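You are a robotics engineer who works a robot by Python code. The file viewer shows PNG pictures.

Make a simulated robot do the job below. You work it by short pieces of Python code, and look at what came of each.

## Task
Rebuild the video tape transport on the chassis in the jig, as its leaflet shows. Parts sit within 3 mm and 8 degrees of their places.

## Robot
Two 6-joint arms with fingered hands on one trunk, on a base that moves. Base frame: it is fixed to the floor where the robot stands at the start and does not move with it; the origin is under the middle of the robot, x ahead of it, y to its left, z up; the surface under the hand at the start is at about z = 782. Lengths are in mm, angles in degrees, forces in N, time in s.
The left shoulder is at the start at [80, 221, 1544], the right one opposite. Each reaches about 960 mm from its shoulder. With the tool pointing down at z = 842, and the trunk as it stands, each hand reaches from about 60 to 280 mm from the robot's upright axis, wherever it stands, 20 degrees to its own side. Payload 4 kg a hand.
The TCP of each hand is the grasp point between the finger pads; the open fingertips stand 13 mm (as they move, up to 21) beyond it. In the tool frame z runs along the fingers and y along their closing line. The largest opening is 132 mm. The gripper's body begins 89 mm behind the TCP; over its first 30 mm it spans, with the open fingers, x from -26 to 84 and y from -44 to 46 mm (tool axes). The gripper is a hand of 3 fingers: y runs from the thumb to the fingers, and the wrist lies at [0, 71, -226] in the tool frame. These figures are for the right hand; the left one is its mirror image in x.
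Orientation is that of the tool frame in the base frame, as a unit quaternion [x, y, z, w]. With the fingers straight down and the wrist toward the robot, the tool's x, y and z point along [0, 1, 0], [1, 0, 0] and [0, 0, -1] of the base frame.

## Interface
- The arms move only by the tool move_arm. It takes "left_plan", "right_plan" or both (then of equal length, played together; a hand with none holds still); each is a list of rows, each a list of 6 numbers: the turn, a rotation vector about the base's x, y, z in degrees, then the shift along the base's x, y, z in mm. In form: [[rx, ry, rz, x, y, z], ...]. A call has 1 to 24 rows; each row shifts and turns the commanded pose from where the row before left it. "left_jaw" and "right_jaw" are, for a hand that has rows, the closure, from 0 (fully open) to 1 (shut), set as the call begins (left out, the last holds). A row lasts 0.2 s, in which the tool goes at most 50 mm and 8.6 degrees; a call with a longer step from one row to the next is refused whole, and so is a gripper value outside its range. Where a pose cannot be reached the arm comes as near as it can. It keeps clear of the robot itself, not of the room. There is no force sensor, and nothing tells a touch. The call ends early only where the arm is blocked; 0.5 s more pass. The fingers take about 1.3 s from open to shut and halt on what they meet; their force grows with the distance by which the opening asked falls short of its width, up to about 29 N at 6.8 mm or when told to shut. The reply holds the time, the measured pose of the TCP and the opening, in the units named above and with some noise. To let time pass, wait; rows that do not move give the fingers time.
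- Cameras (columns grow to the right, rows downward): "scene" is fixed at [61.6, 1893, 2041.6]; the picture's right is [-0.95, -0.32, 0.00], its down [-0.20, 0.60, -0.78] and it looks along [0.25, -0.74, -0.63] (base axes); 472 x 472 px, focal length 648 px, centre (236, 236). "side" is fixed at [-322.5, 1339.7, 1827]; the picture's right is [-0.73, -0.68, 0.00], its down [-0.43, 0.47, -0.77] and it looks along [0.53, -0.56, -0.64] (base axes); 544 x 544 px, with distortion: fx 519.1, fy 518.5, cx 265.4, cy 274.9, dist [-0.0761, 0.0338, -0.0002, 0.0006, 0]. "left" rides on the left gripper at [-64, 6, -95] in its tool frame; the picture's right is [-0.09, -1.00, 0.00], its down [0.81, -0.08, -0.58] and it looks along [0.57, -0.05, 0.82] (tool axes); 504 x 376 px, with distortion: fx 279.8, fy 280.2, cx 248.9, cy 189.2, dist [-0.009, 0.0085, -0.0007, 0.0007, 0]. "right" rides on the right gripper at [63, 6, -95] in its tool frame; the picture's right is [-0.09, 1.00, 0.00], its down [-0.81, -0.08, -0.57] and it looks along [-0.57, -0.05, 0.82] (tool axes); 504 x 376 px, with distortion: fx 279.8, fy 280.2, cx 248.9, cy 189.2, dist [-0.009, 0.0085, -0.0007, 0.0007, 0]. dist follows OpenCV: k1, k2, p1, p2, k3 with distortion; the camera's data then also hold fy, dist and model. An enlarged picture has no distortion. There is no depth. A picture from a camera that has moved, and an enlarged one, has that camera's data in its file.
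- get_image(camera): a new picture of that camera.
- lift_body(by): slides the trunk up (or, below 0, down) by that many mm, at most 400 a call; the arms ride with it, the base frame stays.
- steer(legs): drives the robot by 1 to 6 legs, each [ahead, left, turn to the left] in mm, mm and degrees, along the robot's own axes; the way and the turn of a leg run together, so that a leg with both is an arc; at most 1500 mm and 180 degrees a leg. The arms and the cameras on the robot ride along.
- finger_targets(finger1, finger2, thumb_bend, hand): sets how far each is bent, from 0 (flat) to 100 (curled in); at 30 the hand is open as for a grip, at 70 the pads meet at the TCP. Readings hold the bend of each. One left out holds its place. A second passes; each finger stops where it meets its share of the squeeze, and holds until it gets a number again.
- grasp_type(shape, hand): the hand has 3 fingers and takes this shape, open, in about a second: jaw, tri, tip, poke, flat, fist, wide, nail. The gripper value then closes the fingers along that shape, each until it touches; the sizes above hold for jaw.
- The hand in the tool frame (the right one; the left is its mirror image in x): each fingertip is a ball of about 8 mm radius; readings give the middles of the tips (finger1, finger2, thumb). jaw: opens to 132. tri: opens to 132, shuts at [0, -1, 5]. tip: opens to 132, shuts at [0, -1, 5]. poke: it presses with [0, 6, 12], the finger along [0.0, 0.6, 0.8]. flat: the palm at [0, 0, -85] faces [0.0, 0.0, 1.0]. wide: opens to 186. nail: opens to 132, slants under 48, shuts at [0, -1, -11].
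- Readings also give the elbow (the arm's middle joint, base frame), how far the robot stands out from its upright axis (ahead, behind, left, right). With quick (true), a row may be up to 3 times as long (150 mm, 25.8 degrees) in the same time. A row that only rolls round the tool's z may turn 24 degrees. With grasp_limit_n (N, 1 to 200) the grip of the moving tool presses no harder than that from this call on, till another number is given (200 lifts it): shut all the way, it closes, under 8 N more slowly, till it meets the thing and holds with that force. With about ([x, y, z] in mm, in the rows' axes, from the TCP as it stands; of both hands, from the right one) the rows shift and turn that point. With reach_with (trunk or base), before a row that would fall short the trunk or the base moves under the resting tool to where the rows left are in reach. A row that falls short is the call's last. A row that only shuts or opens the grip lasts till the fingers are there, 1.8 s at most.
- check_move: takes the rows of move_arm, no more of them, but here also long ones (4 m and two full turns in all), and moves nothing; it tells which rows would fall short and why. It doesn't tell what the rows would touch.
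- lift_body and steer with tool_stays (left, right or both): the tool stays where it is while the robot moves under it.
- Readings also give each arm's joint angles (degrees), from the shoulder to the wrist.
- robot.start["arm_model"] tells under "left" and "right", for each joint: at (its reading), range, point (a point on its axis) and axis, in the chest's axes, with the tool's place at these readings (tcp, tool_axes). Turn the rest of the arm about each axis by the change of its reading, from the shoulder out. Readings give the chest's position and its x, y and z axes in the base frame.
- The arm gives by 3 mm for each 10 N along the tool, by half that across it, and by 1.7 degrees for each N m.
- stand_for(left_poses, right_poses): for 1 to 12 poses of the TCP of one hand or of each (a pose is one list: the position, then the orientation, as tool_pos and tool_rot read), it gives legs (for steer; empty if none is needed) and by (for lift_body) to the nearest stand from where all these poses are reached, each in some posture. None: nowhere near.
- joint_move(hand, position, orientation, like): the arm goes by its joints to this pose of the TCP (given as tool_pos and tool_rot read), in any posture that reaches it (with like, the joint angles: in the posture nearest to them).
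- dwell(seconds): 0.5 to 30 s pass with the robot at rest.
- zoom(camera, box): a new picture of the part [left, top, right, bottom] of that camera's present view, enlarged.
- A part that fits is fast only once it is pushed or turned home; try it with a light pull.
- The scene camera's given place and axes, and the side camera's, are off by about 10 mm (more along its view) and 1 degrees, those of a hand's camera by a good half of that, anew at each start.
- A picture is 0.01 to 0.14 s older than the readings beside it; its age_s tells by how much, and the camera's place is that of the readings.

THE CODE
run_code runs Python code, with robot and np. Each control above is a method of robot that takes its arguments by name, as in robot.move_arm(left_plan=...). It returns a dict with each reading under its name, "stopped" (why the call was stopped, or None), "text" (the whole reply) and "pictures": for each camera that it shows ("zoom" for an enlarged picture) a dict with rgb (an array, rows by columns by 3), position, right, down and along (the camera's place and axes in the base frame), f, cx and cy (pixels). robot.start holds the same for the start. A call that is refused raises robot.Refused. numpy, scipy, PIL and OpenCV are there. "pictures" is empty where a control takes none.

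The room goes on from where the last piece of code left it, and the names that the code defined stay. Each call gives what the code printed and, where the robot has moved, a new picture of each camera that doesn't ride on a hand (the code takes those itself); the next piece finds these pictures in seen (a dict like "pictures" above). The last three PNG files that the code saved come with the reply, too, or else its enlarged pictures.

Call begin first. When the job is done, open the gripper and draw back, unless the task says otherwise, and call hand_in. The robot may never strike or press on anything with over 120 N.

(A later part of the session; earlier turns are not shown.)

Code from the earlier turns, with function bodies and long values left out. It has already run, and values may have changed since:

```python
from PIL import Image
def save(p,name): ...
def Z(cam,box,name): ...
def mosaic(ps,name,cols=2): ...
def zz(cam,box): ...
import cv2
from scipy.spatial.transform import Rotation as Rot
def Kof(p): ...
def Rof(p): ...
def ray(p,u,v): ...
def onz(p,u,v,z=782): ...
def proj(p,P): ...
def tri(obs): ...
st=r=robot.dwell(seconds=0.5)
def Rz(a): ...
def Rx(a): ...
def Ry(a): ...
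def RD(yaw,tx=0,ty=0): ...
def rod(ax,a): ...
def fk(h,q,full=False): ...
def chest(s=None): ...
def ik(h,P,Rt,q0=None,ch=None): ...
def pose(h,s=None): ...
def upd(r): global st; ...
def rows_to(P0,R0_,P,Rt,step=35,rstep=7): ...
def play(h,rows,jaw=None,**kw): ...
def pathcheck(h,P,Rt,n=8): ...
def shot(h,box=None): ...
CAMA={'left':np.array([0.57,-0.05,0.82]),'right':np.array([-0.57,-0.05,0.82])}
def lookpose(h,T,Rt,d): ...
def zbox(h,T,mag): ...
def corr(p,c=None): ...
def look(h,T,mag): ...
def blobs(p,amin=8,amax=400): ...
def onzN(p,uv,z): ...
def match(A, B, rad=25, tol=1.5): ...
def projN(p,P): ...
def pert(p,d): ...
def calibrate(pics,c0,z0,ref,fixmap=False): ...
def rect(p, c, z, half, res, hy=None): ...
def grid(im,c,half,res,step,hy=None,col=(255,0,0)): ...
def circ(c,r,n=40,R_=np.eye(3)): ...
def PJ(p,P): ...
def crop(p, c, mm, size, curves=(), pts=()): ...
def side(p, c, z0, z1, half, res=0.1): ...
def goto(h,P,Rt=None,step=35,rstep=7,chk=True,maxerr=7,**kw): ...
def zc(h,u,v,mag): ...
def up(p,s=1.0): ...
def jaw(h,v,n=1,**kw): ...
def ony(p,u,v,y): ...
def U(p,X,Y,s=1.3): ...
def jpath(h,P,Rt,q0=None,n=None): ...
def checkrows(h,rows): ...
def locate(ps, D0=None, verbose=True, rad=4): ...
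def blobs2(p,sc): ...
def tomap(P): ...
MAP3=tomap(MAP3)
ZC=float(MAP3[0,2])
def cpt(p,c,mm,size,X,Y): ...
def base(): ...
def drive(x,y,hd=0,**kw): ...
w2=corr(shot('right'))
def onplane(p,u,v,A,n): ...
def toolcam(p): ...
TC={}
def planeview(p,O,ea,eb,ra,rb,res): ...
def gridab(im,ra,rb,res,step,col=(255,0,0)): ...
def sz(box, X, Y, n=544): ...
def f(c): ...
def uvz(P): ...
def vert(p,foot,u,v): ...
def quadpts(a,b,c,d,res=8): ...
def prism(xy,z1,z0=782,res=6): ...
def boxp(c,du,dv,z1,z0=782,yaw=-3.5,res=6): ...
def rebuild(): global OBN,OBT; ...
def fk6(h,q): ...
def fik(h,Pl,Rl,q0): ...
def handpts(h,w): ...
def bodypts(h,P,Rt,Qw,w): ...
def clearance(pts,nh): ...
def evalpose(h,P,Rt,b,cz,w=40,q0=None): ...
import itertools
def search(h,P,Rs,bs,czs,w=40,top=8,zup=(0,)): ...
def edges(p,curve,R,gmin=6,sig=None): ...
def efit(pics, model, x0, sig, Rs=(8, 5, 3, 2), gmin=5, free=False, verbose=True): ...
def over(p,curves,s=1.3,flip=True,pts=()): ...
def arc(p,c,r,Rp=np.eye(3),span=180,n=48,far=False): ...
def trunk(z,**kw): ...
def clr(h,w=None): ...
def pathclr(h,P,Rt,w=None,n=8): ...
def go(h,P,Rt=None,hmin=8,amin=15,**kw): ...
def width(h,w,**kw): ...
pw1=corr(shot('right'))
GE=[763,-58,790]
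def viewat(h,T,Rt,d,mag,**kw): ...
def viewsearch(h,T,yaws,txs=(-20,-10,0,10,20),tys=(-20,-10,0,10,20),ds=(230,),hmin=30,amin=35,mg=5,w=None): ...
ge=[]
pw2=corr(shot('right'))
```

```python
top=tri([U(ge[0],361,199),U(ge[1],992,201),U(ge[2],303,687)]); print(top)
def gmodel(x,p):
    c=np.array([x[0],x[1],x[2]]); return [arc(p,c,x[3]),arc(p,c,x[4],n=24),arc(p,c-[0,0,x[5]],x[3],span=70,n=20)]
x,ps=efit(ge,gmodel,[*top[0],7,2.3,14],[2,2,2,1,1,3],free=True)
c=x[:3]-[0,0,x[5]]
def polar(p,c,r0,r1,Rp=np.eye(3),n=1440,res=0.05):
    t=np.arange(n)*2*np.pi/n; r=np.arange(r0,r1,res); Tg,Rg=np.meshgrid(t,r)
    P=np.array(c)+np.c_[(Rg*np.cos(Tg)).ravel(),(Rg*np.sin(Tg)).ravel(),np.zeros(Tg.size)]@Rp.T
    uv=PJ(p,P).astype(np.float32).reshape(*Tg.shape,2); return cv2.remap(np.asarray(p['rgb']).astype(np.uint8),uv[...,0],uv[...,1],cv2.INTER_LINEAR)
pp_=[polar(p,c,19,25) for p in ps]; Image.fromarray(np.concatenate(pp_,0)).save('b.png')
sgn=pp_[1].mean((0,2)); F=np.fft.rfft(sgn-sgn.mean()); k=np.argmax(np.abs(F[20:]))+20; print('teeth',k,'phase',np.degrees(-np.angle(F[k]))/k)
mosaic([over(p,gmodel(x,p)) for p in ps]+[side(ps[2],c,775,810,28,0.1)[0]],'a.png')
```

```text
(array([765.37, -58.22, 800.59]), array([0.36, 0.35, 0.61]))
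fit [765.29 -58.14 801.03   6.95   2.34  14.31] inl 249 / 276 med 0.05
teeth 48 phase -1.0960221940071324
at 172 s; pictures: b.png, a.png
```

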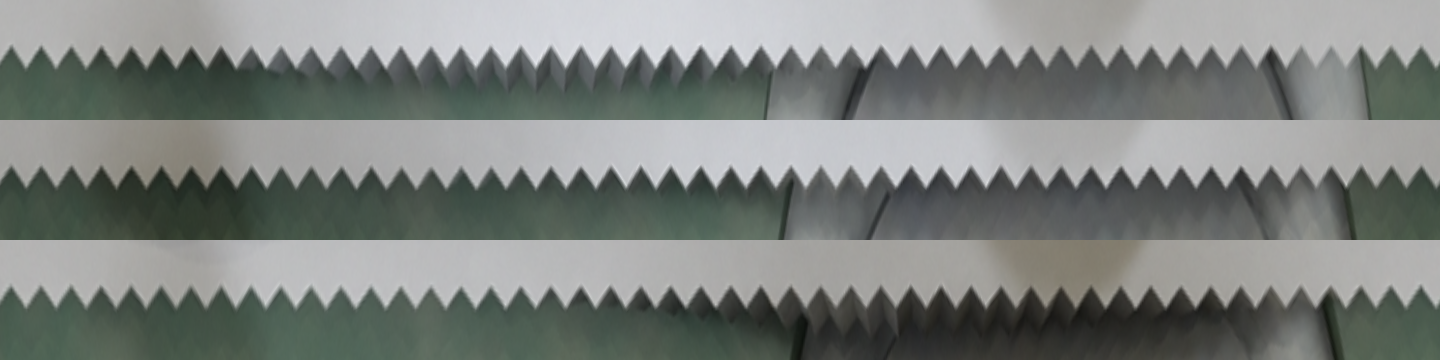

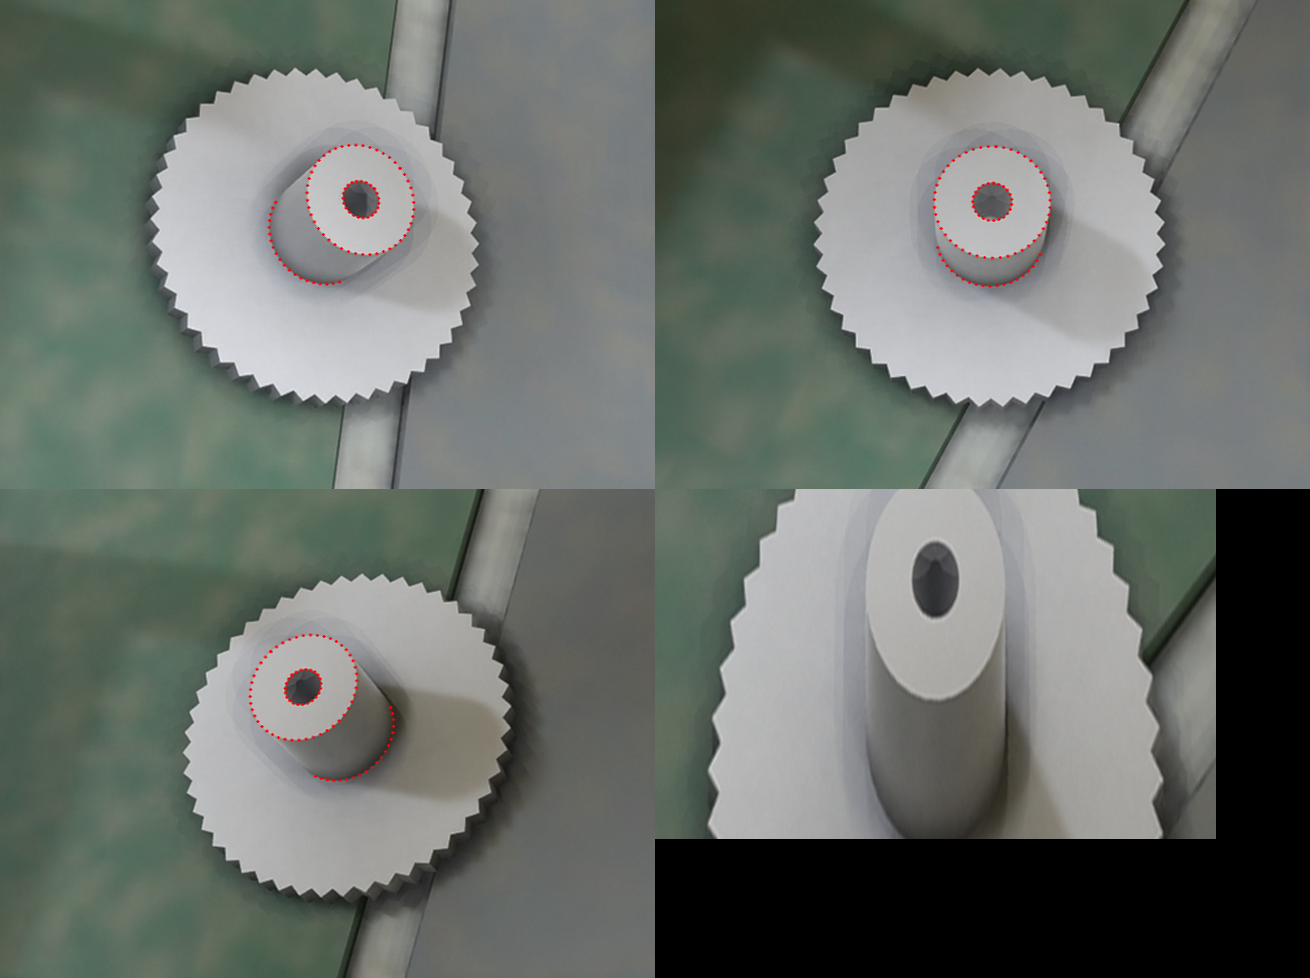

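```python
def A_(cam,z,r,span=180,n=48,far=False,c=(0,0)):
    a0=np.arctan2(cam[1]-c[1],cam[0]-c[0])+(np.pi if far else 0); t=a0+np.radians(np.linspace(-span,span,n))
    return np.c_[c[0]+r*np.cos(t),c[1]+r*np.sin(t),np.full(n,float(z))]
def seg(a,b,n=6,m=0.1):
    t=np.linspace(m,1-m,n)[:,None]; return np.array(a,float)*(1-t)+np.array(b,float)*t
def sil(cam,r,z0,z1,n=8,c=(0,0)):
    d=np.array(cam[:2])-c; L=np.linalg.norm(d); a0=np.arctan2(d[1],d[0]); da=np.arccos(min(0.99,r/L))
    return [seg([c[0]+r*np.cos(a0+s*da),c[1]+r*np.sin(a0+s*da),z0],[c[0]+r*np.cos(a0+s*da),c[1]+r*np.sin(a0+s*da),z1],n) for s in(-1,1)]
def m_gear(cam,r0=21.3,r1=22.5,zt=18):
    cs=[A_(cam,zt,7),A_(cam,zt,2.35,n=24),A_(cam,4,7,70,20)]
    for k in range(0,48,2):
        pt=lambda a,r:[r*np.cos(np.radians(a)),r*np.sin(np.radians(a)),4]
        cs+=[seg(pt(k*7.5,r1),pt(k*7.5+3.75,r0),2,0.35),seg(pt(k*7.5+3.75,r0),pt(k*7.5+7.5,r1),2,0.35)]
    return cs
def partmodel(m,Rb=np.eye(3)):
    # x: origin(3), tilt x, tilt y, yaw (deg) , extra dims
    def PR(x): return np.array(x[:3]),Rb@Rot.from_rotvec([x[3],x[4],0],degrees=True).as_matrix()@Rz(x[5])
    def f(x,p):
        O,Rp=PR(x); return [O+c@Rp.T for c in m(Rp.T@(p['position']-O),*x[6:])]
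    f.PR=PR; return f
fm=partmodel(m_gear)
x,ps=efit(ge,fm,[765.3,-58.1,782.9,0,0,-1.1,21.3,22.5,18],[1,1,1,0,0,2,1,1,1],Rs=(4,3,2),free=True)
GEAR=x.copy()
width('right',27); print(st['right_fingertips'])
Rg=RD(120)
def tcp_for(O,Rt,off): return np.array(O,float)-Rt@np.array(off,float)
Pg=tcp_for([x[0],x[1],801],Rg,[0,3,0])
print(go('right',Pg+[0,0,70],Rg)); print(go('right',Pg+[0,0,35],Rg)); upd(robot.dwell(seconds=0.5))
p=corr(look('right',GEAR[:3]+[0,0,8],3))
x2,_=efit([p],fm,GEAR,[2,2,2,0,0,2,0,0,0],Rs=(10,6,3,2))
mosaic([over(p,fm(x2,p)),up(shot('right'),1.3)],'a.png')
print(pose('right')[0],Pg)
```

```text
fit [765.72 -58.   781.42   0.     0.    -1.09  21.45  22.58  18.42] inl 527 / 564 med 0.06
[[11.2, 19.2, 4.4], [-11.9, 19.6, 4.3], [0.4, -18.8, 3.1]]
((30, 'case'), (46, 'leaf2'), 35.4)
((21, 'case'), (43, 'leaf2'), 43.2)
fit [762.6  -59.23 779.08   0.     0.    -6.01  21.45  22.58  18.42] inl 9 / 188 med 0.07
[766.4 -60.3 836.3] [767.22 -60.6  801.  ]
at 177 s; pictures: scene, side, a.png
```

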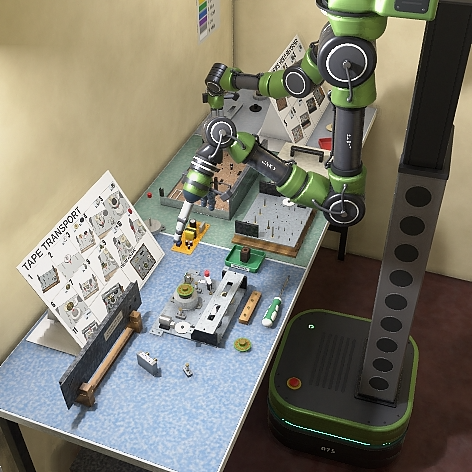

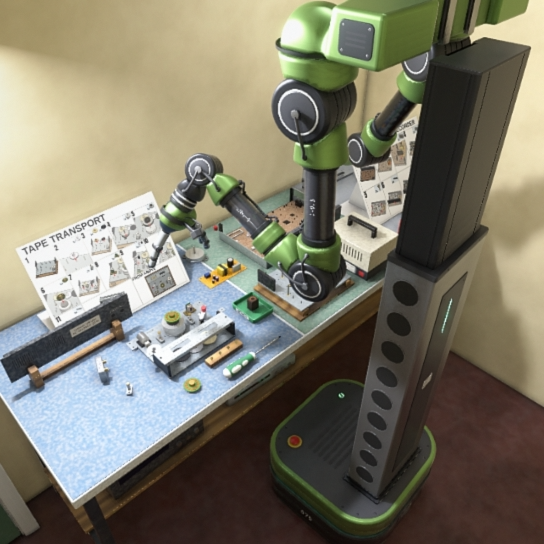

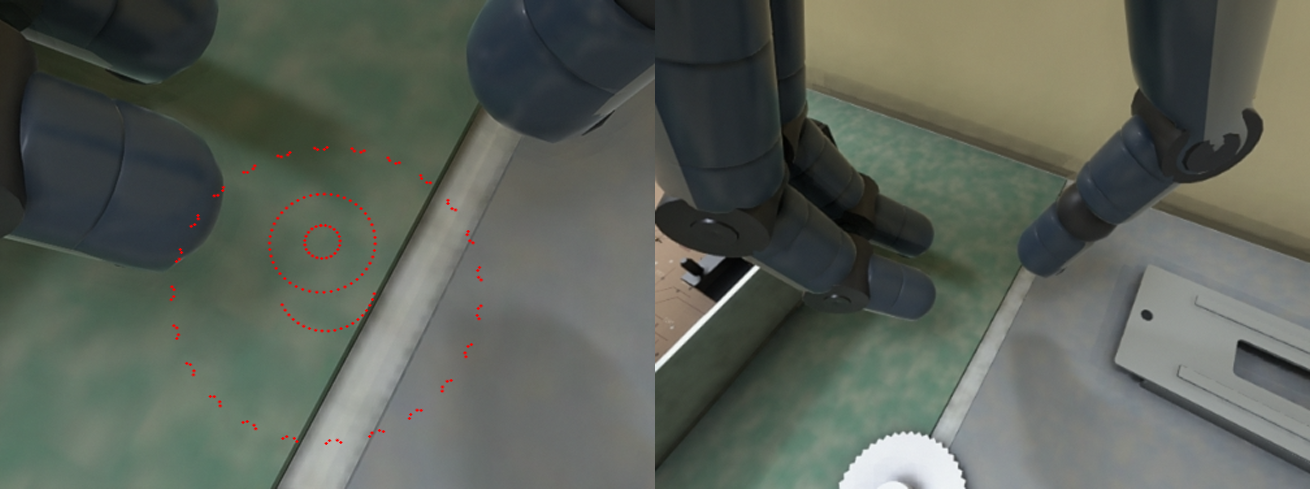

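```python
pf=corr(shot('right'))
print('gear top approx',onz(*U(pf,897,487),801),'rim far',onz(*U(pf,905,433),786))
print('bridge hole now',onz(*U(pf,1146,314),790),'before',onz(*U(pw2,440,1221),790),onz(*U(w2,411,300,2),790))
print([g['P'] for g in ge]); print(st['text'])
mosaic([zz('scene',[190,100,270,180]),zz('side',[270,150,360,240])],'a.png')
```

```text
gear top approx [701.45 -65.04 801.  ] rim far [715.23 -56.23 786.  ]
bridge hole now [ 793.91 -125.91  790.  ] before [ 792.76 -126.03  790.  ] [ 792.63 -124.62  790.  ]
[array([725.7, -23.3, 893.4]), array([732.6, -69.1, 897.9]), array([ 726.1, -103.2,  889.9])]
time_s: 177.0
left_tool_pos: [550.9, 729.4, 1047.3]
left_tool_rot: [0.993, -0.086, 0.084, 0.005]
left_gripper_width: 131.7
left_shape: jaw
left_bend: [30.0, 30.0, 27.0]
left_fingertips: [[-12.4, 75.2, 4.8], [11.0, 73.3, 4.6], [-0.5, -75.2, 4.0]]
left_joint angles: [9.6, -10.4, 0.0, 135.5, -34.7, -98.8, -119.8]
left_elbow: [199.8, 617.1, 1104.6]
right_tool_pos: [766.4, -60.3, 836.3]
right_tool_rot: [-0.259, 0.966, 0.0, -0.001]
right_gripper_width: 26.7
right_shape: jaw
right_bend: [62.0, 62.0, 62.0]
right_fingertips: [[11.9, 21.9, 4.7], [-12.7, 21.2, 4.6], [0.4, -21.7, 3.6]]
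right_joint angles: [19.7, 25.9, 0.0, 54.3, -31.9, -52.3, -125.9]
right_elbow: [418.0, 111.1, 1156.3]
trunk travel left (down, up): [-733.0, 107.0]
robot x, y, heading: [153.7, 398.1, 0.0]
stands out: [656.0, 290.0, 416.0, 522.0]
chest position: [154.2, 399.1, 1480.6]
chest axes: [[1.0, 0.0022, -0.0022], [-0.0022, 1.0, 0.0004], [0.0022, -0.0004, 1.0]]
at 177 s; pictures: a.png
```

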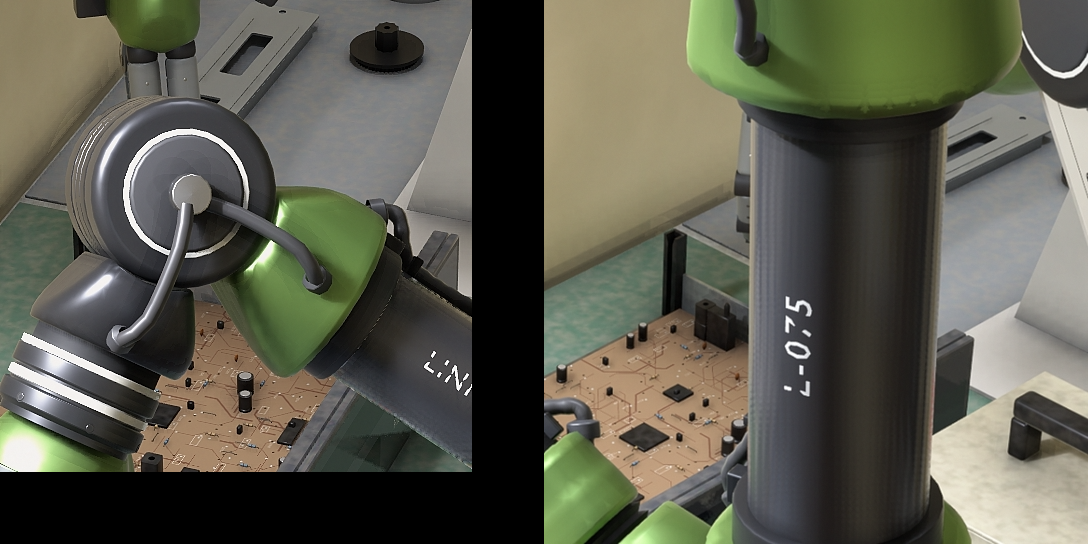

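```python
print(go('right',[766,-60,900],Rg))
Rs=[(y,RD(y)) for y in (30,45,60,75,90,105,120,135,150,165)]
_=search('right',[697,-66,801],Rs,[(153,398,0)],(1400,1440,1480,1520),w=27,zup=(0,50,100),top=10)
print(); _=search('right',[697,-66,801],Rs,[(x,y,0) for x in (100,153,200) for y in (200,300,400,500)],(1400,1480,1560),w=27,zup=(0,50,100),top=6)
upd(robot.dwell(seconds=0.5))
pf=corr(shot('right')); Image.fromarray(up(pf,2)).save('a.png')
```

```text
((22, 'case'), (45, 'leaf2'), 39.4)
29 45 (153, 398, 0) 1480 [ 21.  36.  29. -36. -86. -56.] 27.3 (23, 'leaf2') (35, 'leaf2')
13 45 (153, 398, 0) 1440 [ 20.  31.  47. -36. -95. -63.] 19.5 (23, 'leaf2') (29, 'leaf2')
12 60 (153, 398, 0) 1400 [ 20.  25.  63. -40. -95. -81.] 20.0 (6, 'leaf2') (33, 'leaf2')
12 60 (153, 398, 0) 1440 [ 20.  26.  54. -39. -89. -76.] 26.1 (6, 'leaf2') (34, 'leaf2')
12 60 (153, 398, 0) 1480 [ 20.  30.  40. -40. -81. -70.] 33.5 (6, 'leaf2') (35, 'leaf2')
-4 135 (153, 398, 0) 1400 [  25.   12.   82.  -15.  -57. -156.] 16.2 (-2, 'leaf2') (-3, 'leaf2')
-4 135 (153, 398, 0) 1440 [  25.   12.   74.  -17.  -50. -153.] 18.6 (-2, 'leaf2') (-3, 'leaf2')
-4 135 (153, 398, 0) 1480 [  25.   14.   65.  -19.  -43. -150.] 21.8 (-2, 'leaf2') (-3, 'leaf2')
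-4 135 (153, 398, 0) 1520 [  25.   17.   54.  -23.  -35. -145.] 26.5 (-2, 'leaf2') (-2, 'leaf2')
-6 120 (153, 398, 0) 1400 [  23.   13.   80.  -26.  -62. -137.] 34.9 (-3, 'leaf2') (12, 'leaf2')

37 45 (200, 500, 0) 1480 [ 32.  38.  27. -40. -78. -64.] 24.7 (23, 'leaf2') (57, 'leaf2')
32 45 (200, 300, 0) 1560 [ 11.  30.  25. -33. -82. -44.] 23.2 (23, 'leaf2') (34, 'leaf2')
30 45 (153, 400, 0) 1480 [ 21.  37.  29. -36. -86. -56.] 26.7 (23, 'leaf2') (36, 'leaf2')
28 45 (153, 500, 0) 1400 [ 30.  39.  39. -38. -91. -71.] 24.5 (23, 'leaf2') (49, 'leaf2')
23 45 (200, 400, 0) 1480 [ 23.  24.  51. -37. -92. -63.] 23.0 (23, 'leaf2') (34, 'leaf2')
21 45 (200, 500, 0) 1400 [ 32.  29.  57. -39. -95. -77.] 20.2 (23, 'leaf2') (53, 'leaf2')
at 178 s; pictures: scene, side, a.png
```

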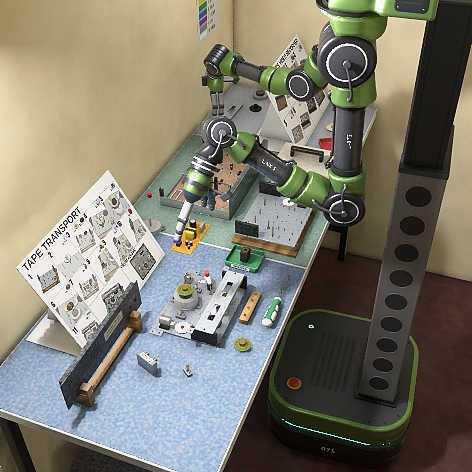

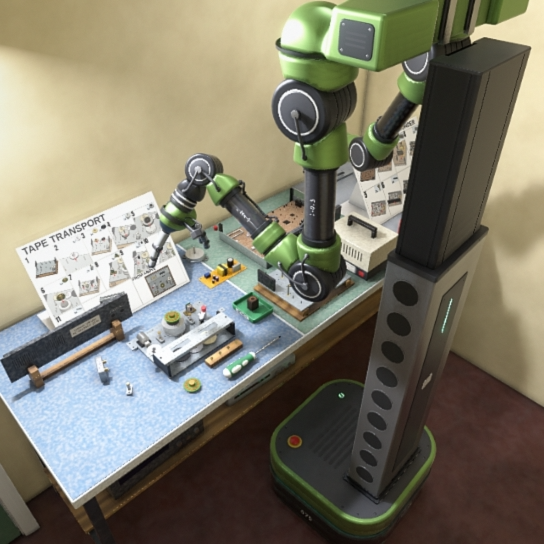

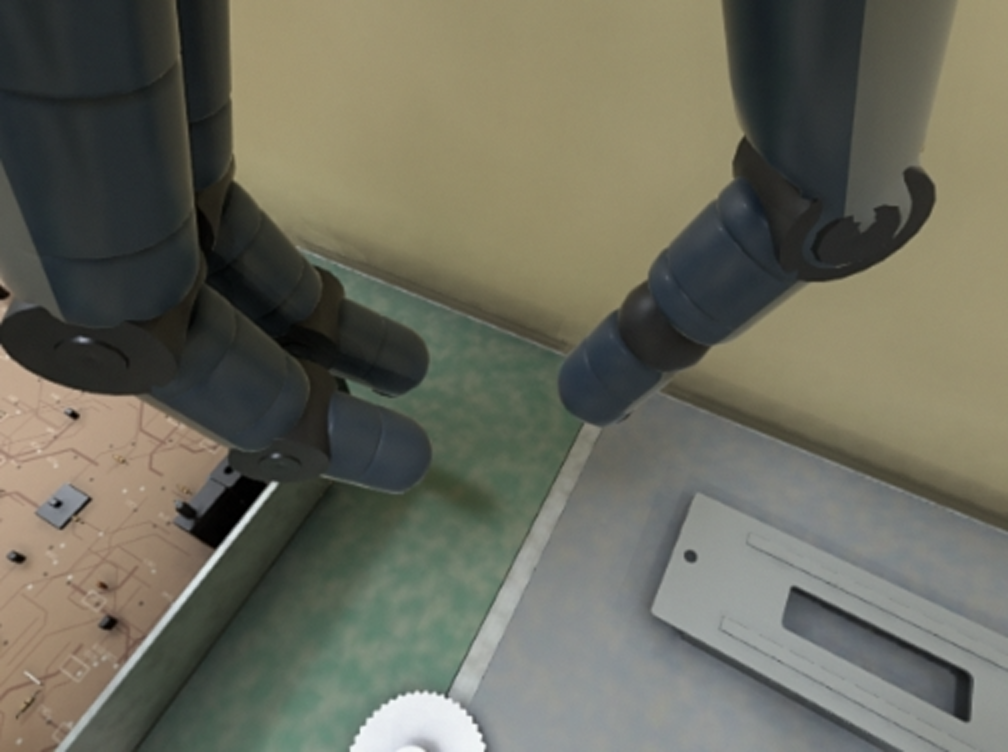

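```python
Rg=RD(42)
print(go('right',[740,-30,930],RD(80)))
print(go('right',[700,-40,905],Rg)); upd(robot.dwell(seconds=0.5))
pf=corr(shot('right')); p=corr(look('right',[697,-66,790],3))
mosaic([up(pf,1.3),up(p,1.3)],'a.png')
```

```text
((45, 'case'), (71, 'leaf2'), 23.4)
((39, 'leaf2'), (76, 'leaf2'), 5.6)
at 182 s; pictures: scene, side, a.png
```

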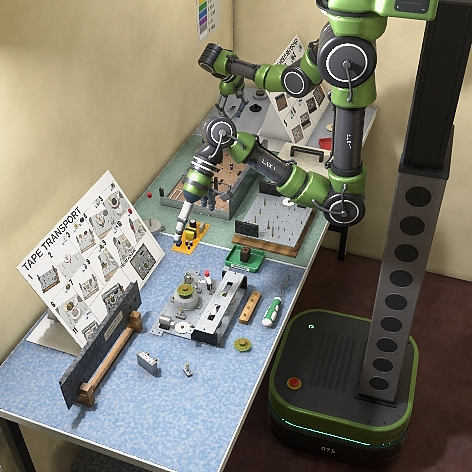

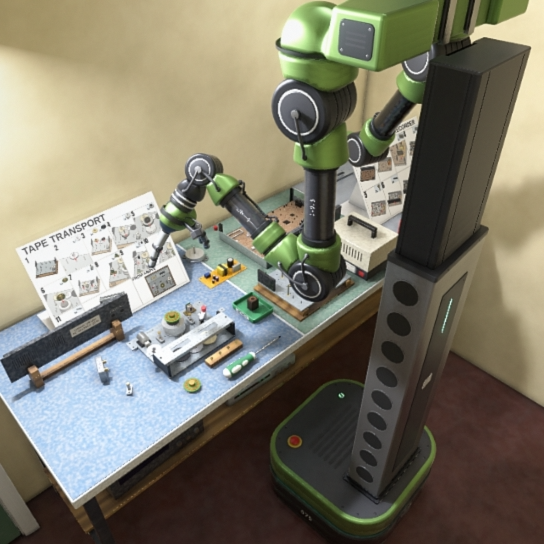

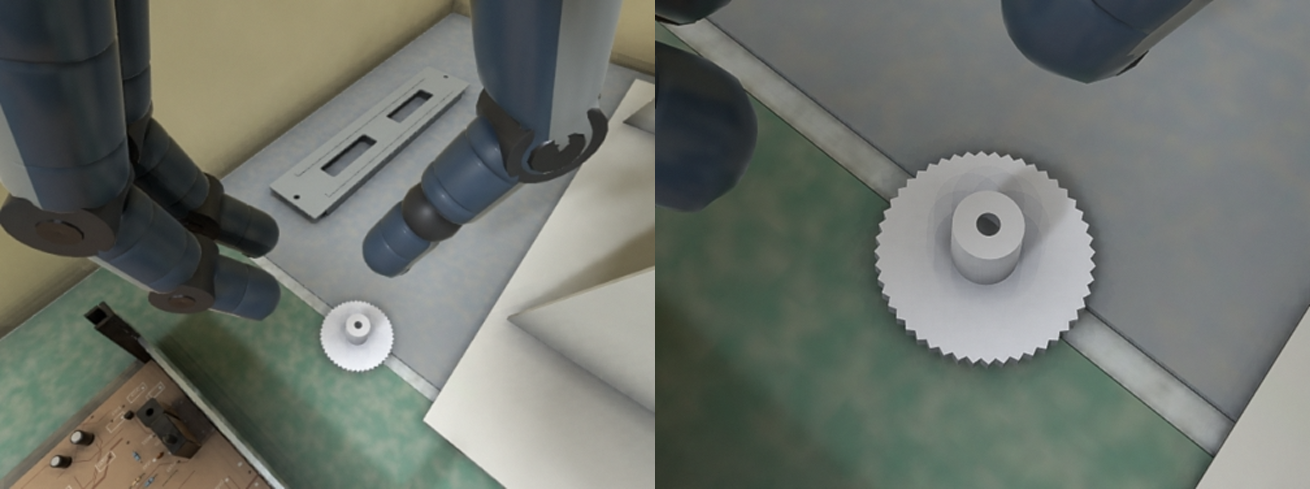

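```python
GD=[21.37,22.5,18.35]
def fitmulti(ps,fm,x0,sig,yaws,**kw):
    best=None
    for y in yaws:
        xx=np.array(x0,float); xx[5]+=y
        x,_=efit(ps,fm,xx,sig,verbose=False,**kw); n=sum(int(np.sum((np.abs(np.sum((PJ(p,c)-e)*nn,1))<0.7)&ok)) for p in ps for c in fm(x,p) for e,nn,ok in [edges(p,c,2,5)])
        if best is None or n>best[0]: best=(n,x)
    print('best',best[0],'/',sum(len(c) for p in ps for c in fm(best[1],p)),best[1]); return best[1]
t=onz(*U(p,988,224),800.5); print(t)
GEAR=fitmulti([p],fm,[t[0],t[1],782.2,0,0,0,*GD],[1,1,1,0,0,2,0,0,0],(0,2.5,5),Rs=(4,3,2))
Pg=tcp_for([GEAR[0],GEAR[1],801],Rg,[0,3,0])
print(go('right',Pg+[0,0,60],Rg)); print(go('right',Pg+[0,0,25],Rg,step=20)); upd(robot.dwell(seconds=0.5))
p=corr(look('right',GEAR[:3]+[0,0,8],3))
x2,_=efit([p],fm,GEAR,[2,2,2,0,0,2,0,0,0],Rs=(10,6,3,2))
mosaic([over(p,fm(x2,p)),up(shot('right'),1.3)],'a.png')
print(pose('right')[0],Pg)
```

```text
[696.19 -66.23 800.5 ]
best 173 / 188 [696.26 -66.36 781.84   0.     0.     6.06  21.37  22.5   18.35]
((28, 'leaf2'), (44, 'leaf2'), 6.9)
((22, 'leaf2'), (35, 'leaf2'), 15.1)
fit [696.9  -66.11 781.71   0.     0.     6.07  21.37  22.5   18.35] inl 150 / 188 med 0.08
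[695.6 -68.6 823.3] [694.03 -68.37 801.  ]
at 185 s; pictures: scene, side, a.png
```

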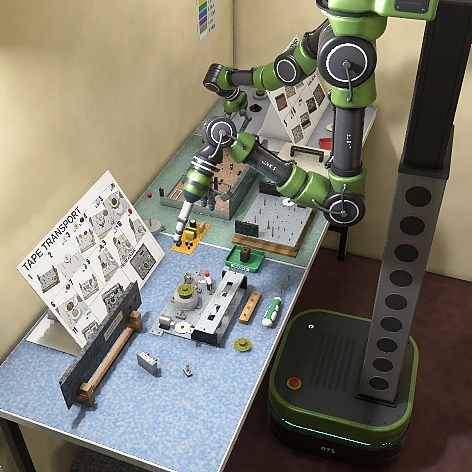

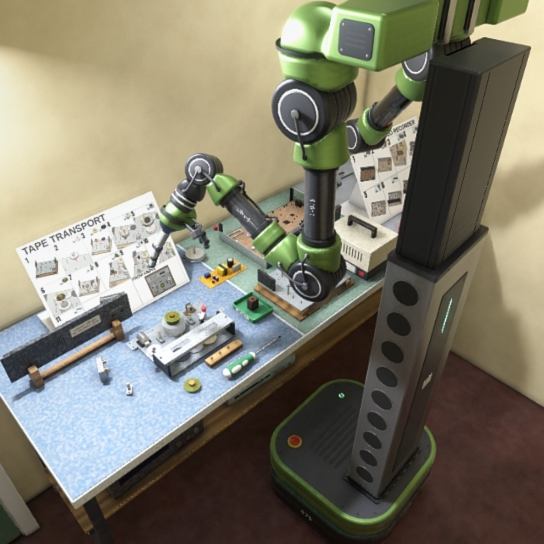

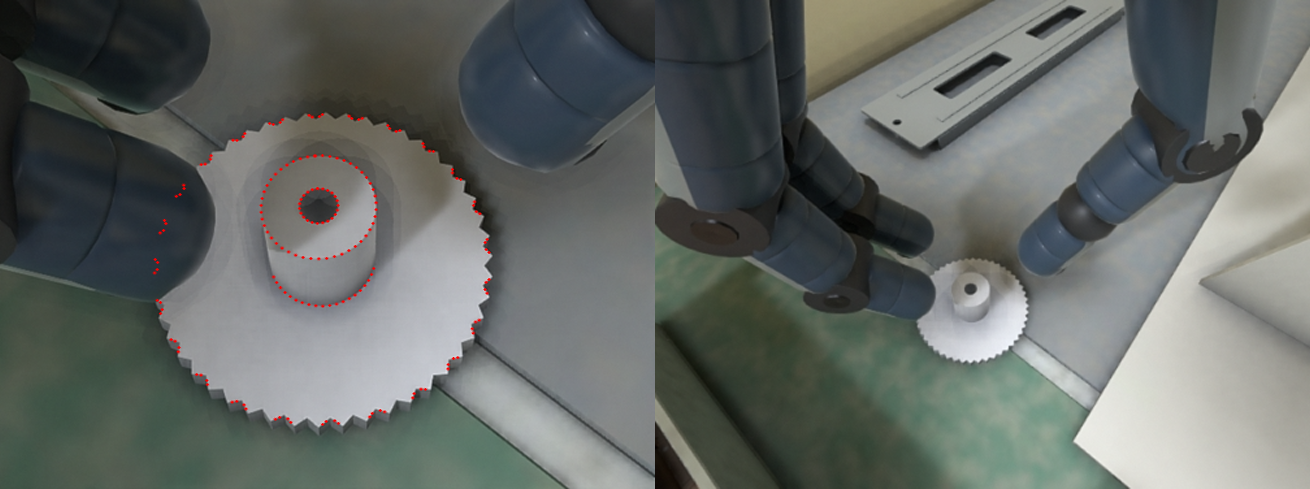

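```python
def toolpose(p):
    t,Rc=TC[p['cam']]; Rt=Rof(p)@Rc.T; return p['position']-Rt@t,Rt
def nudge(h,d,rv=(0,0,0),step=8,rstep=3,wait=0.5,**kw):
    d=np.array(d,float);rv=np.array(rv,float); n=int(max(1,np.ceil(np.linalg.norm(d)/step),np.ceil(np.linalg.norm(rv)/rstep)))
    r=play(h,[list(map(float,np.r_[rv/n,d/n]))]*n,**kw)
    if wait: upd(robot.dwell(seconds=wait))
    return r
def intool(p,fm,x):
    P,Rt=toolpose(p); O,Rp=fm.PR(x); return Rt.T@(O-P),Rt.T@Rp
def rvto(Ra,Rb): return Rot.from_matrix(Rb@Ra.T).as_rotvec(degrees=True)
P,Rt=toolpose(p); print(P,rvto(Rt,Rg))
Pg=tcp_for(x2[:3]+[0,0,19],Rg,[0,3,0]); print(Pg-P)
nudge('right',(Pg-P)*[1,1,0.5],rvto(Rt,Rg)*[1,1,0])
p=corr(look('right',x2[:3]+[0,0,8],2.6)); x2,_=efit([p],fm,x2,[2,2,2,0,0,2,0,0,0],Rs=(10,6,3,2))
P,Rt=toolpose(p); Pg=tcp_for(x2[:3]+[0,0,19],Rg,[0,3,0]); print(Pg-P,rvto(Rt,Rg))
nudge('right',Pg-P)
p=corr(look('right',x2[:3]+[0,0,8],2.6)); x2,_=efit([p],fm,x2,[2,2,2,0,0,2,0,0,0],Rs=(10,6,3,2)); print('in tool',intool(p,fm,x2)[0])
o1=over(p,fm(x2,p))
mosaic([o1],'a.png',1)
```

```text
[696.36 -68.49 823.77] [ 0.04 -0.31  0.14]
[ -1.69   0.37 -23.06]
fit [695.53 -65.35 781.14   0.     0.     6.11  21.37  22.5   18.35] inl 147 / 188 med 0.07
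[ -0.47   0.12 -11.81] [0.31 0.2  0.08]
fit [695.79 -66.25 780.32   0.     0.     6.04  21.37  22.5   18.35] inl 144 / 188 med 0.09
in tool [ 0.03  2.89 19.71]
at 187 s; pictures: scene, side, a.png
```

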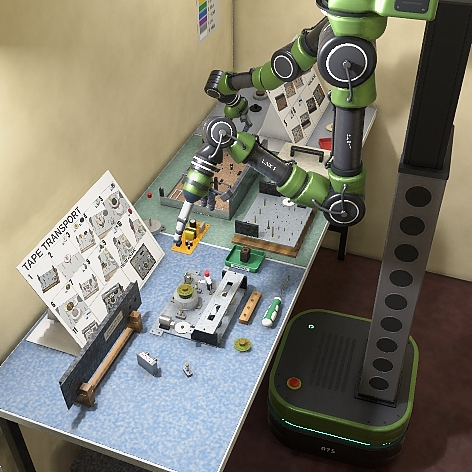

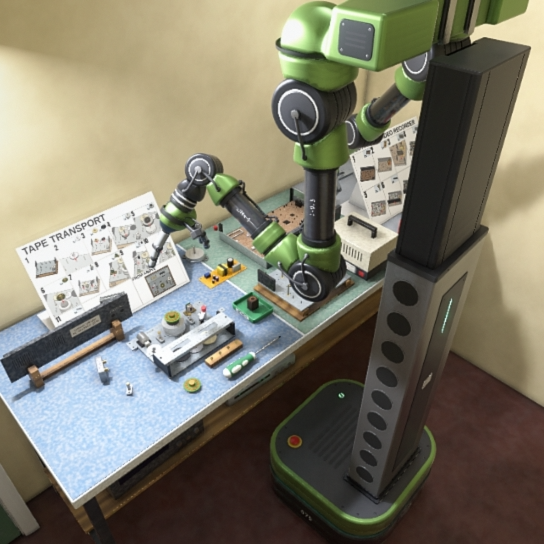

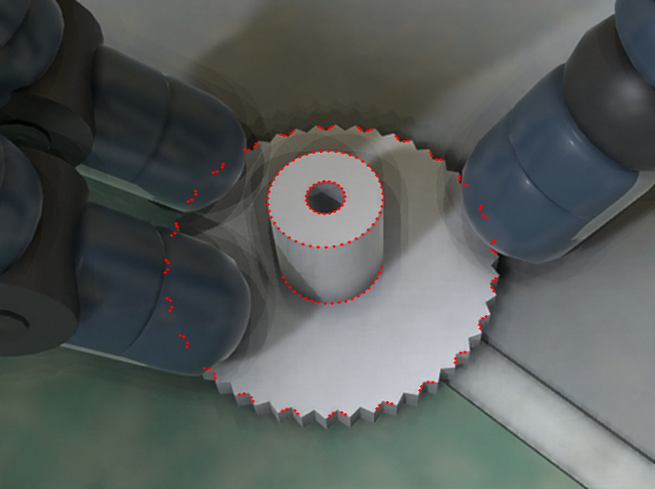

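```python
nudge('right',[0,0,-1.3])
jaw('right',1.0,grasp_limit_n=7); jaw('right',1.0,n=3)
print(st['right_gripper_width'],st['right_fingertips'])
p=corr(look('right',x2[:3]+[0,0,8],2.6)); x3,_=efit([p],fm,x2,[2,2,2,3,3,2,0,0,0],Rs=(12,8,5,3,2)); print('in tool',intool(p,fm,x3))
mosaic([over(p,fm(x3,p))],'a.png',1)
```

```text
8.0 [[11.9, 14.0, 4.9], [-12.3, 5.1, 3.7], [0.0, -12.7, 3.1]]
fit [695.01 -65.8  780.42   0.07   0.17   8.26  21.37  22.5   18.35] inl 126 / 188 med 0.06
in tool (array([ 1.82,  2.63, 18.22]), array([[-0.55,  0.83, -0.01],
       [ 0.83,  0.55,  0.  ],
       [ 0.  , -0.01, -1.  ]]))
at 191 s; pictures: scene, side, a.png
```

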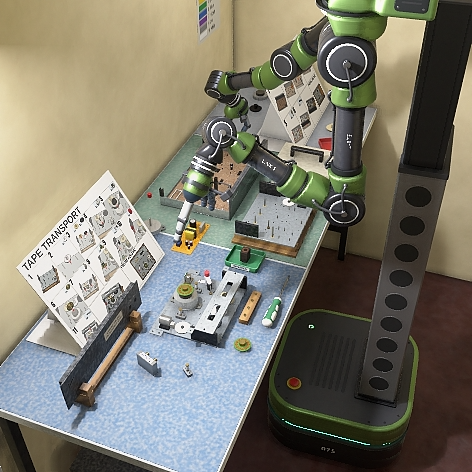

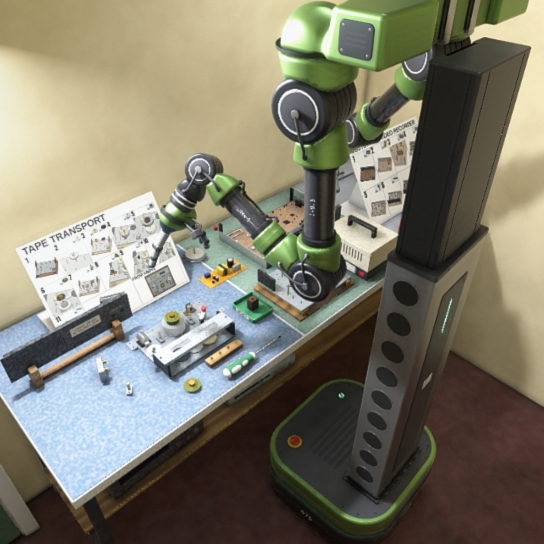

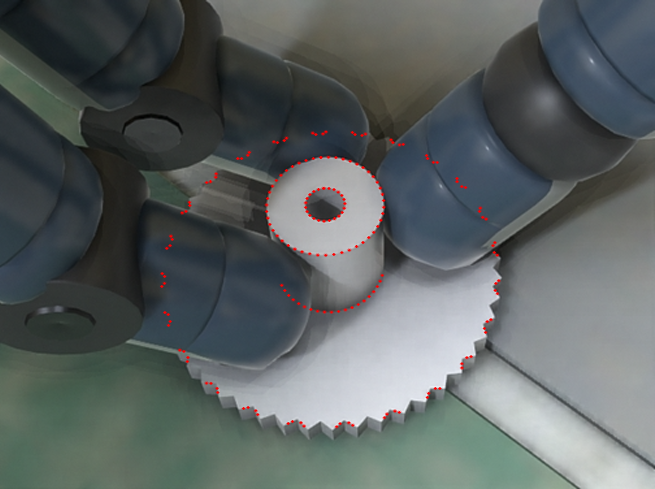

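```python
RB=np.diag([1,-1,-1.])  # part frame (z up) in the tool frame
def inhand(h,m,x0,sig,mag=2.6,cz=8,Rs=(10,6,3,2),show=True,yaws=None):
    fmh=partmodel(m,RB); O,Rp=fmh.PR(x0)
    pp=toolcam(shot(h)); u,v=proj(pp,O+Rp@[0,0,cz]); q=toolcam(zc(h,u,v,mag))
    x=efit([q],fmh,x0,sig,Rs=Rs)[0] if yaws is None else fitmulti([q],fmh,x0,sig,yaws,Rs=Rs)
    return x,over(q,fmh(x,q))
def x_from(O,Rp,extra=()):
    M=RB.T@Rp; z=M[:,2]; ax=np.cross([0,0,1],z); s=np.linalg.norm(ax); rv=ax/s*np.degrees(np.arcsin(s)) if s>1e-9 else np.zeros(3)
    Y=Rot.from_rotvec(rv,degrees=True).as_matrix().T@M
    return np.r_[O,rv[:2],np.degrees(np.arctan2(Y[1,0],Y[0,0])),extra]
xh=x_from(*intool(p,fm,x3),GD); print(xh)
SG=[2,2,2,3,3,3,0,0,0]
nudge('right',[0,0,16])
xh,o1=inhand('right',m_gear,xh,SG); print(st['right_fingertips'])
upd(robot.dwell(seconds=3))
xh,o2=inhand('right',m_gear,xh,SG); print(st['right_fingertips'])
mosaic([o1,o2],'a.png')
```

```text
[   1.82    2.63   18.22    0.01   -0.44 -123.63   21.37   22.5    18.35]
fit [   1.73    2.33   18.41    1.81   -0.44 -122.2    21.37   22.5    18.35] inl 107 / 188 med 0.06
[[12.5, 12.8, 5.1], [-12.4, 4.3, 5.1], [0.2, -11.0, 3.2]]
fit [   1.69    2.28   18.39    2.98   -1.2  -121.03   21.37   22.5    18.35] inl 101 / 188 med 0.06
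[[11.9, 12.2, 5.1], [-12.4, 3.2, 4.6], [0.2, -9.8, 3.4]]
at 195 s; pictures: scene, side, a.png
```

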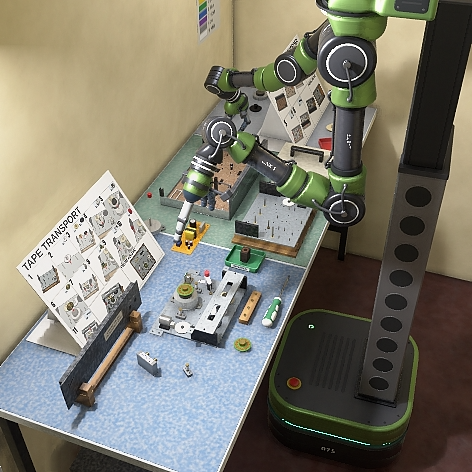

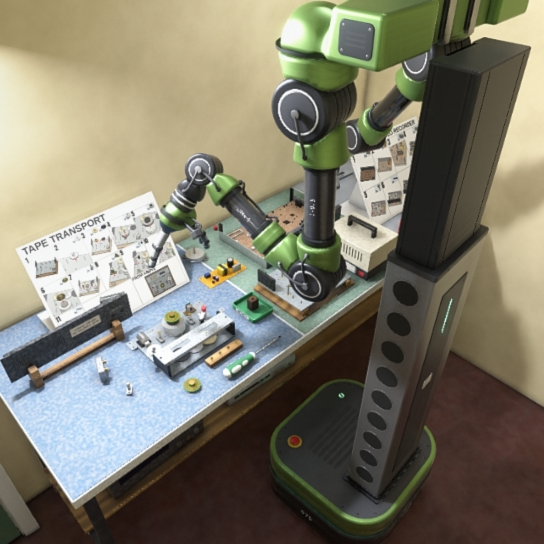

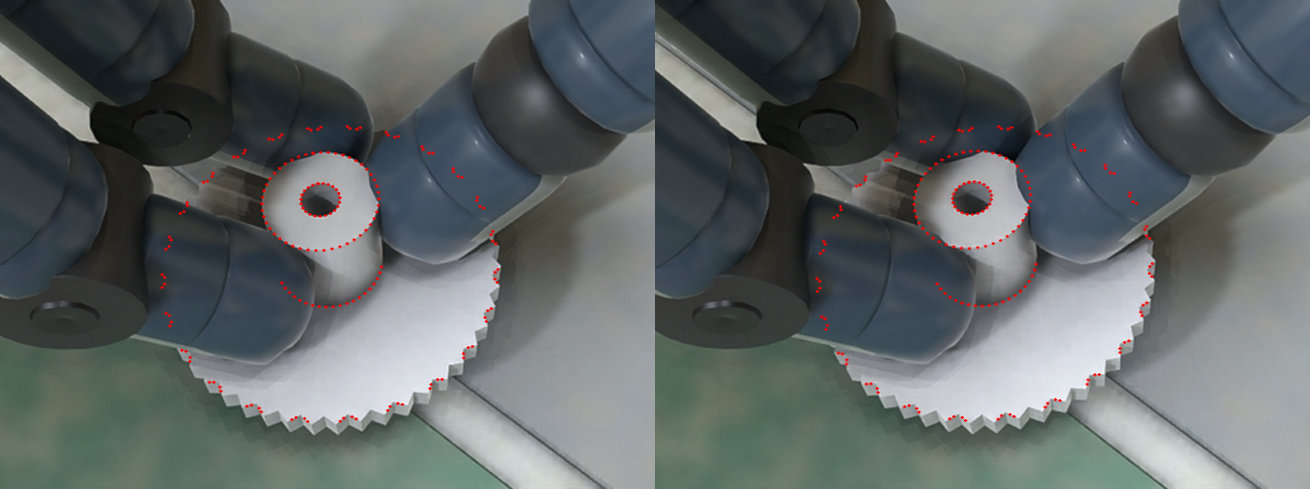

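```python
for i in range(3):
    upd(robot.dwell(seconds=4))
    xh,o2=inhand('right',m_gear,xh,SG); print(st['right_fingertips'],st['right_gripper_width'])
mosaic([o2],'a.png',1)
```

```text
fit [   1.39    3.02   18.74   -0.2    -0.17 -121.2    21.37   22.5    18.35] inl 97 / 188 med 0.05
[[11.9, 12.2, 5.1], [-12.0, 2.4, 4.1], [0.3, -9.9, 3.5]] 2.1
fit [   1.58    2.81   18.66    1.88   -1.16 -120.66   21.37   22.5    18.35] inl 93 / 188 med 0.06
[[11.9, 12.2, 5.1], [-11.5, 1.6, 5.0], [-0.5, -9.2, 3.4]] 2.6
fit [   1.57    2.8    18.67    1.89   -1.17 -120.69   21.37   22.5    18.35] inl 93 / 188 med 0.06
[[11.9, 12.2, 5.1], [-11.5, 1.6, 5.0], [-0.5, -9.2, 3.4]] 2.6
at 207 s; pictures: scene, side, a.png
```

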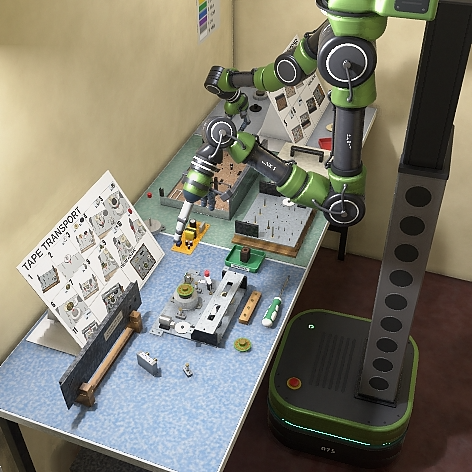

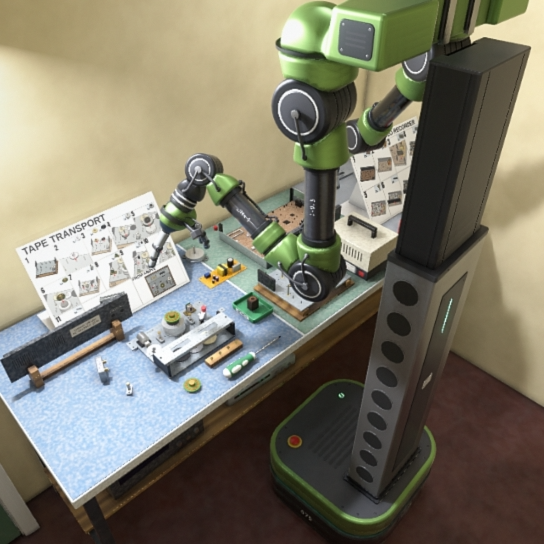

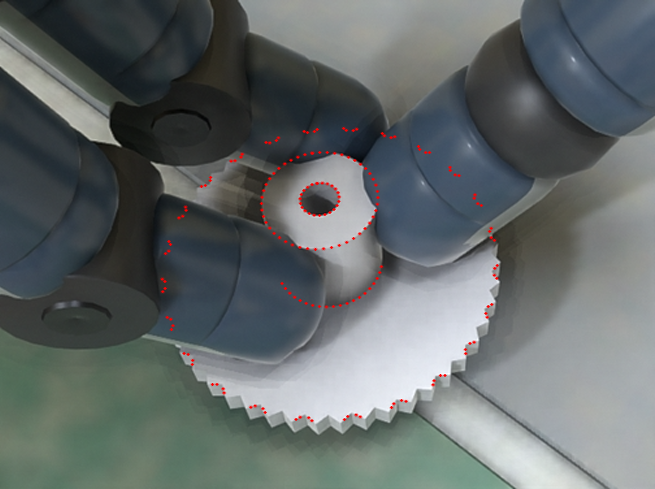

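```python
P0=pose('right')[0]
print(go('right',[P0[0]+5,P0[1]+10,890],Rg,step=20))
print(go('right',[735,-20,935],RD(80),step=20,rstep=5))
print(go('right',[660,130,1010],RD(100),step=25,rstep=5))
xh,o2=inhand('right',m_gear,xh,SG)
Rs=[(y,RD(y)) for y in (75,90,105)]
_=search('right',[478.5,367.5,835],Rs,[(x,y,0) for x in (0,75,150) for y in (550,620,700,780)],(1480,1545,1585),w=10,zup=(0,60,160),top=14)
mosaic([o2],'a.png',1)
```

```text
((25, 'leaf2'), (34, 'leaf2'), 9.4)
((44, 'leaf2'), (67, 'leaf2'), 10.3)
((61, 'leaf2'), (103, 'wall'), 8.9)
fit [   1.6     2.88   18.83    2.22   -2.12 -120.6    21.37   22.5    18.35] inl 90 / 188 med 0.05
10 75 (0, 620, 0) 1585 [ -5.  12.  55. -37. -85. -60.] 30.3 (5, 'jig') (154, 'jig')
10 75 (0, 700, 0) 1545 [  6.   9.  66. -40. -85. -74.] 30.1 (5, 'jig') (154, 'jig')
10 75 (0, 700, 0) 1585 [  6.  13.  54. -40. -78. -68.] 36.6 (5, 'jig') (154, 'jig')
10 75 (0, 780, 0) 1480 [ 16.   9.  78. -40. -87. -89.] 28.1 (5, 'jig') (154, 'jig')
10 75 (0, 780, 0) 1545 [ 16.  12.  63. -41. -78. -81.] 37.4 (5, 'jig') (154, 'jig')
10 75 (0, 780, 0) 1585 [ 16.  16.  50. -43. -71. -75.] 44.1 (5, 'jig') (154, 'jig')
10 75 (75, 620, 0) 1585 [ -6.  -1.  71. -37. -88. -62.] 27.0 (5, 'jig') (154, 'jig')
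10 75 (75, 700, 0) 1545 [  7.  -3.  81. -40. -86. -76.] 29.2 (5, 'jig') (154, 'jig')
10 75 (75, 700, 0) 1585 [  7.  -1.  71. -40. -80. -71.] 34.8 (5, 'jig') (154, 'jig')
10 75 (75, 780, 0) 1480 [ 20.  -2.  91. -40. -86. -93.] 28.7 (5, 'jig') (152, 'jig')
10 75 (75, 780, 0) 1545 [ 20.  -0.  78. -41. -78. -86.] 37.4 (5, 'jig') (154, 'jig')
10 75 (75, 780, 0) 1585 [ 20.   3.  67. -42. -72. -80.] 43.0 (5, 'jig') (154, 'jig')
10 75 (150, 620, 0) 1585 [ -8. -12.  82. -36. -89. -60.] 26.0 (5, 'jig') (154, 'jig')
10 75 (150, 700, 0) 1545 [  9. -14.  91. -40. -84. -77.] 30.8 (5, 'jig') (154, 'jig')
at 213 s; pictures: scene, side, a.png
```

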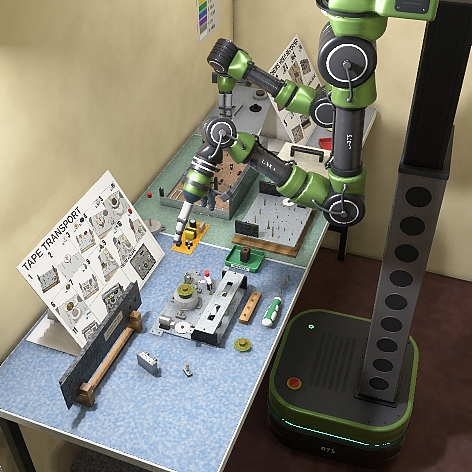

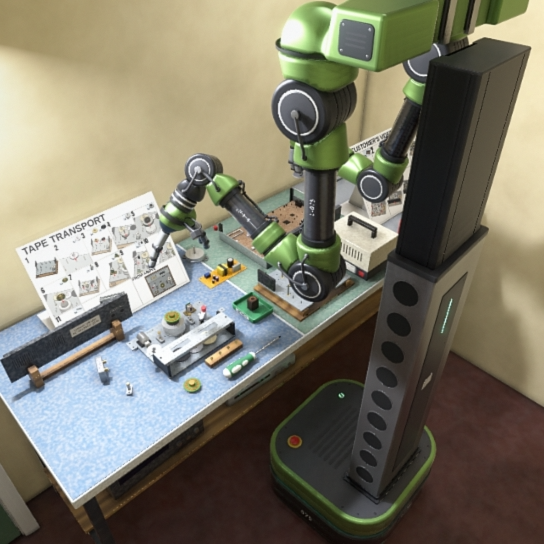

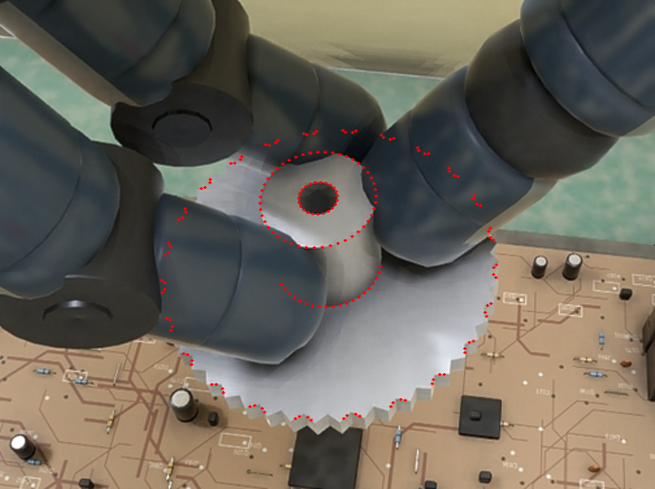

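```python
trunk(1545); drive(40,700)
print(go('right',[475,368,960],RD(87),step=25)); print(go('right',[470,368,890],RD(87),step=20)); upd(robot.dwell(seconds=0.5))
def locshots(h,pts,mag=2.5):
    full=corr(shot(h)); ps=[]
    for t in pts:
        u,v=proj(full,t); ps.append(corr(zc(h,u,v,mag)))
    return full,ps
full,ps=locshots('right',[[420,330,ZC],[420,410,ZC]],2.0)
D,n=locate(ps,rad=10)
xh,o2=inhand('right',m_gear,xh,SG)
mosaic([up(full,1.3),o2]+[over(pert(p,D),[MAP3]) for p in ps],'a.png')
```

```text
chest [153.4, 398.8, 1544.1]
base [ 36.1 690.6   0.4] [38.6, 694.8, 1543.2]
((111, 'case'), (268, 'jig'), 10.1)
((60, 'jig'), (208, 'jig'), 20.4)
locate n 17 D [ 0.06 -0.16 -0.18 -0.54  1.06  0.25] rms 1.43 sd [0.06 0.04 0.02]
fit [   1.17    2.96   18.79    2.     -1.03 -121.27   21.37   22.5    18.35] inl 74 / 188 med 0.08
at 221 s; pictures: scene, side, a.png
```

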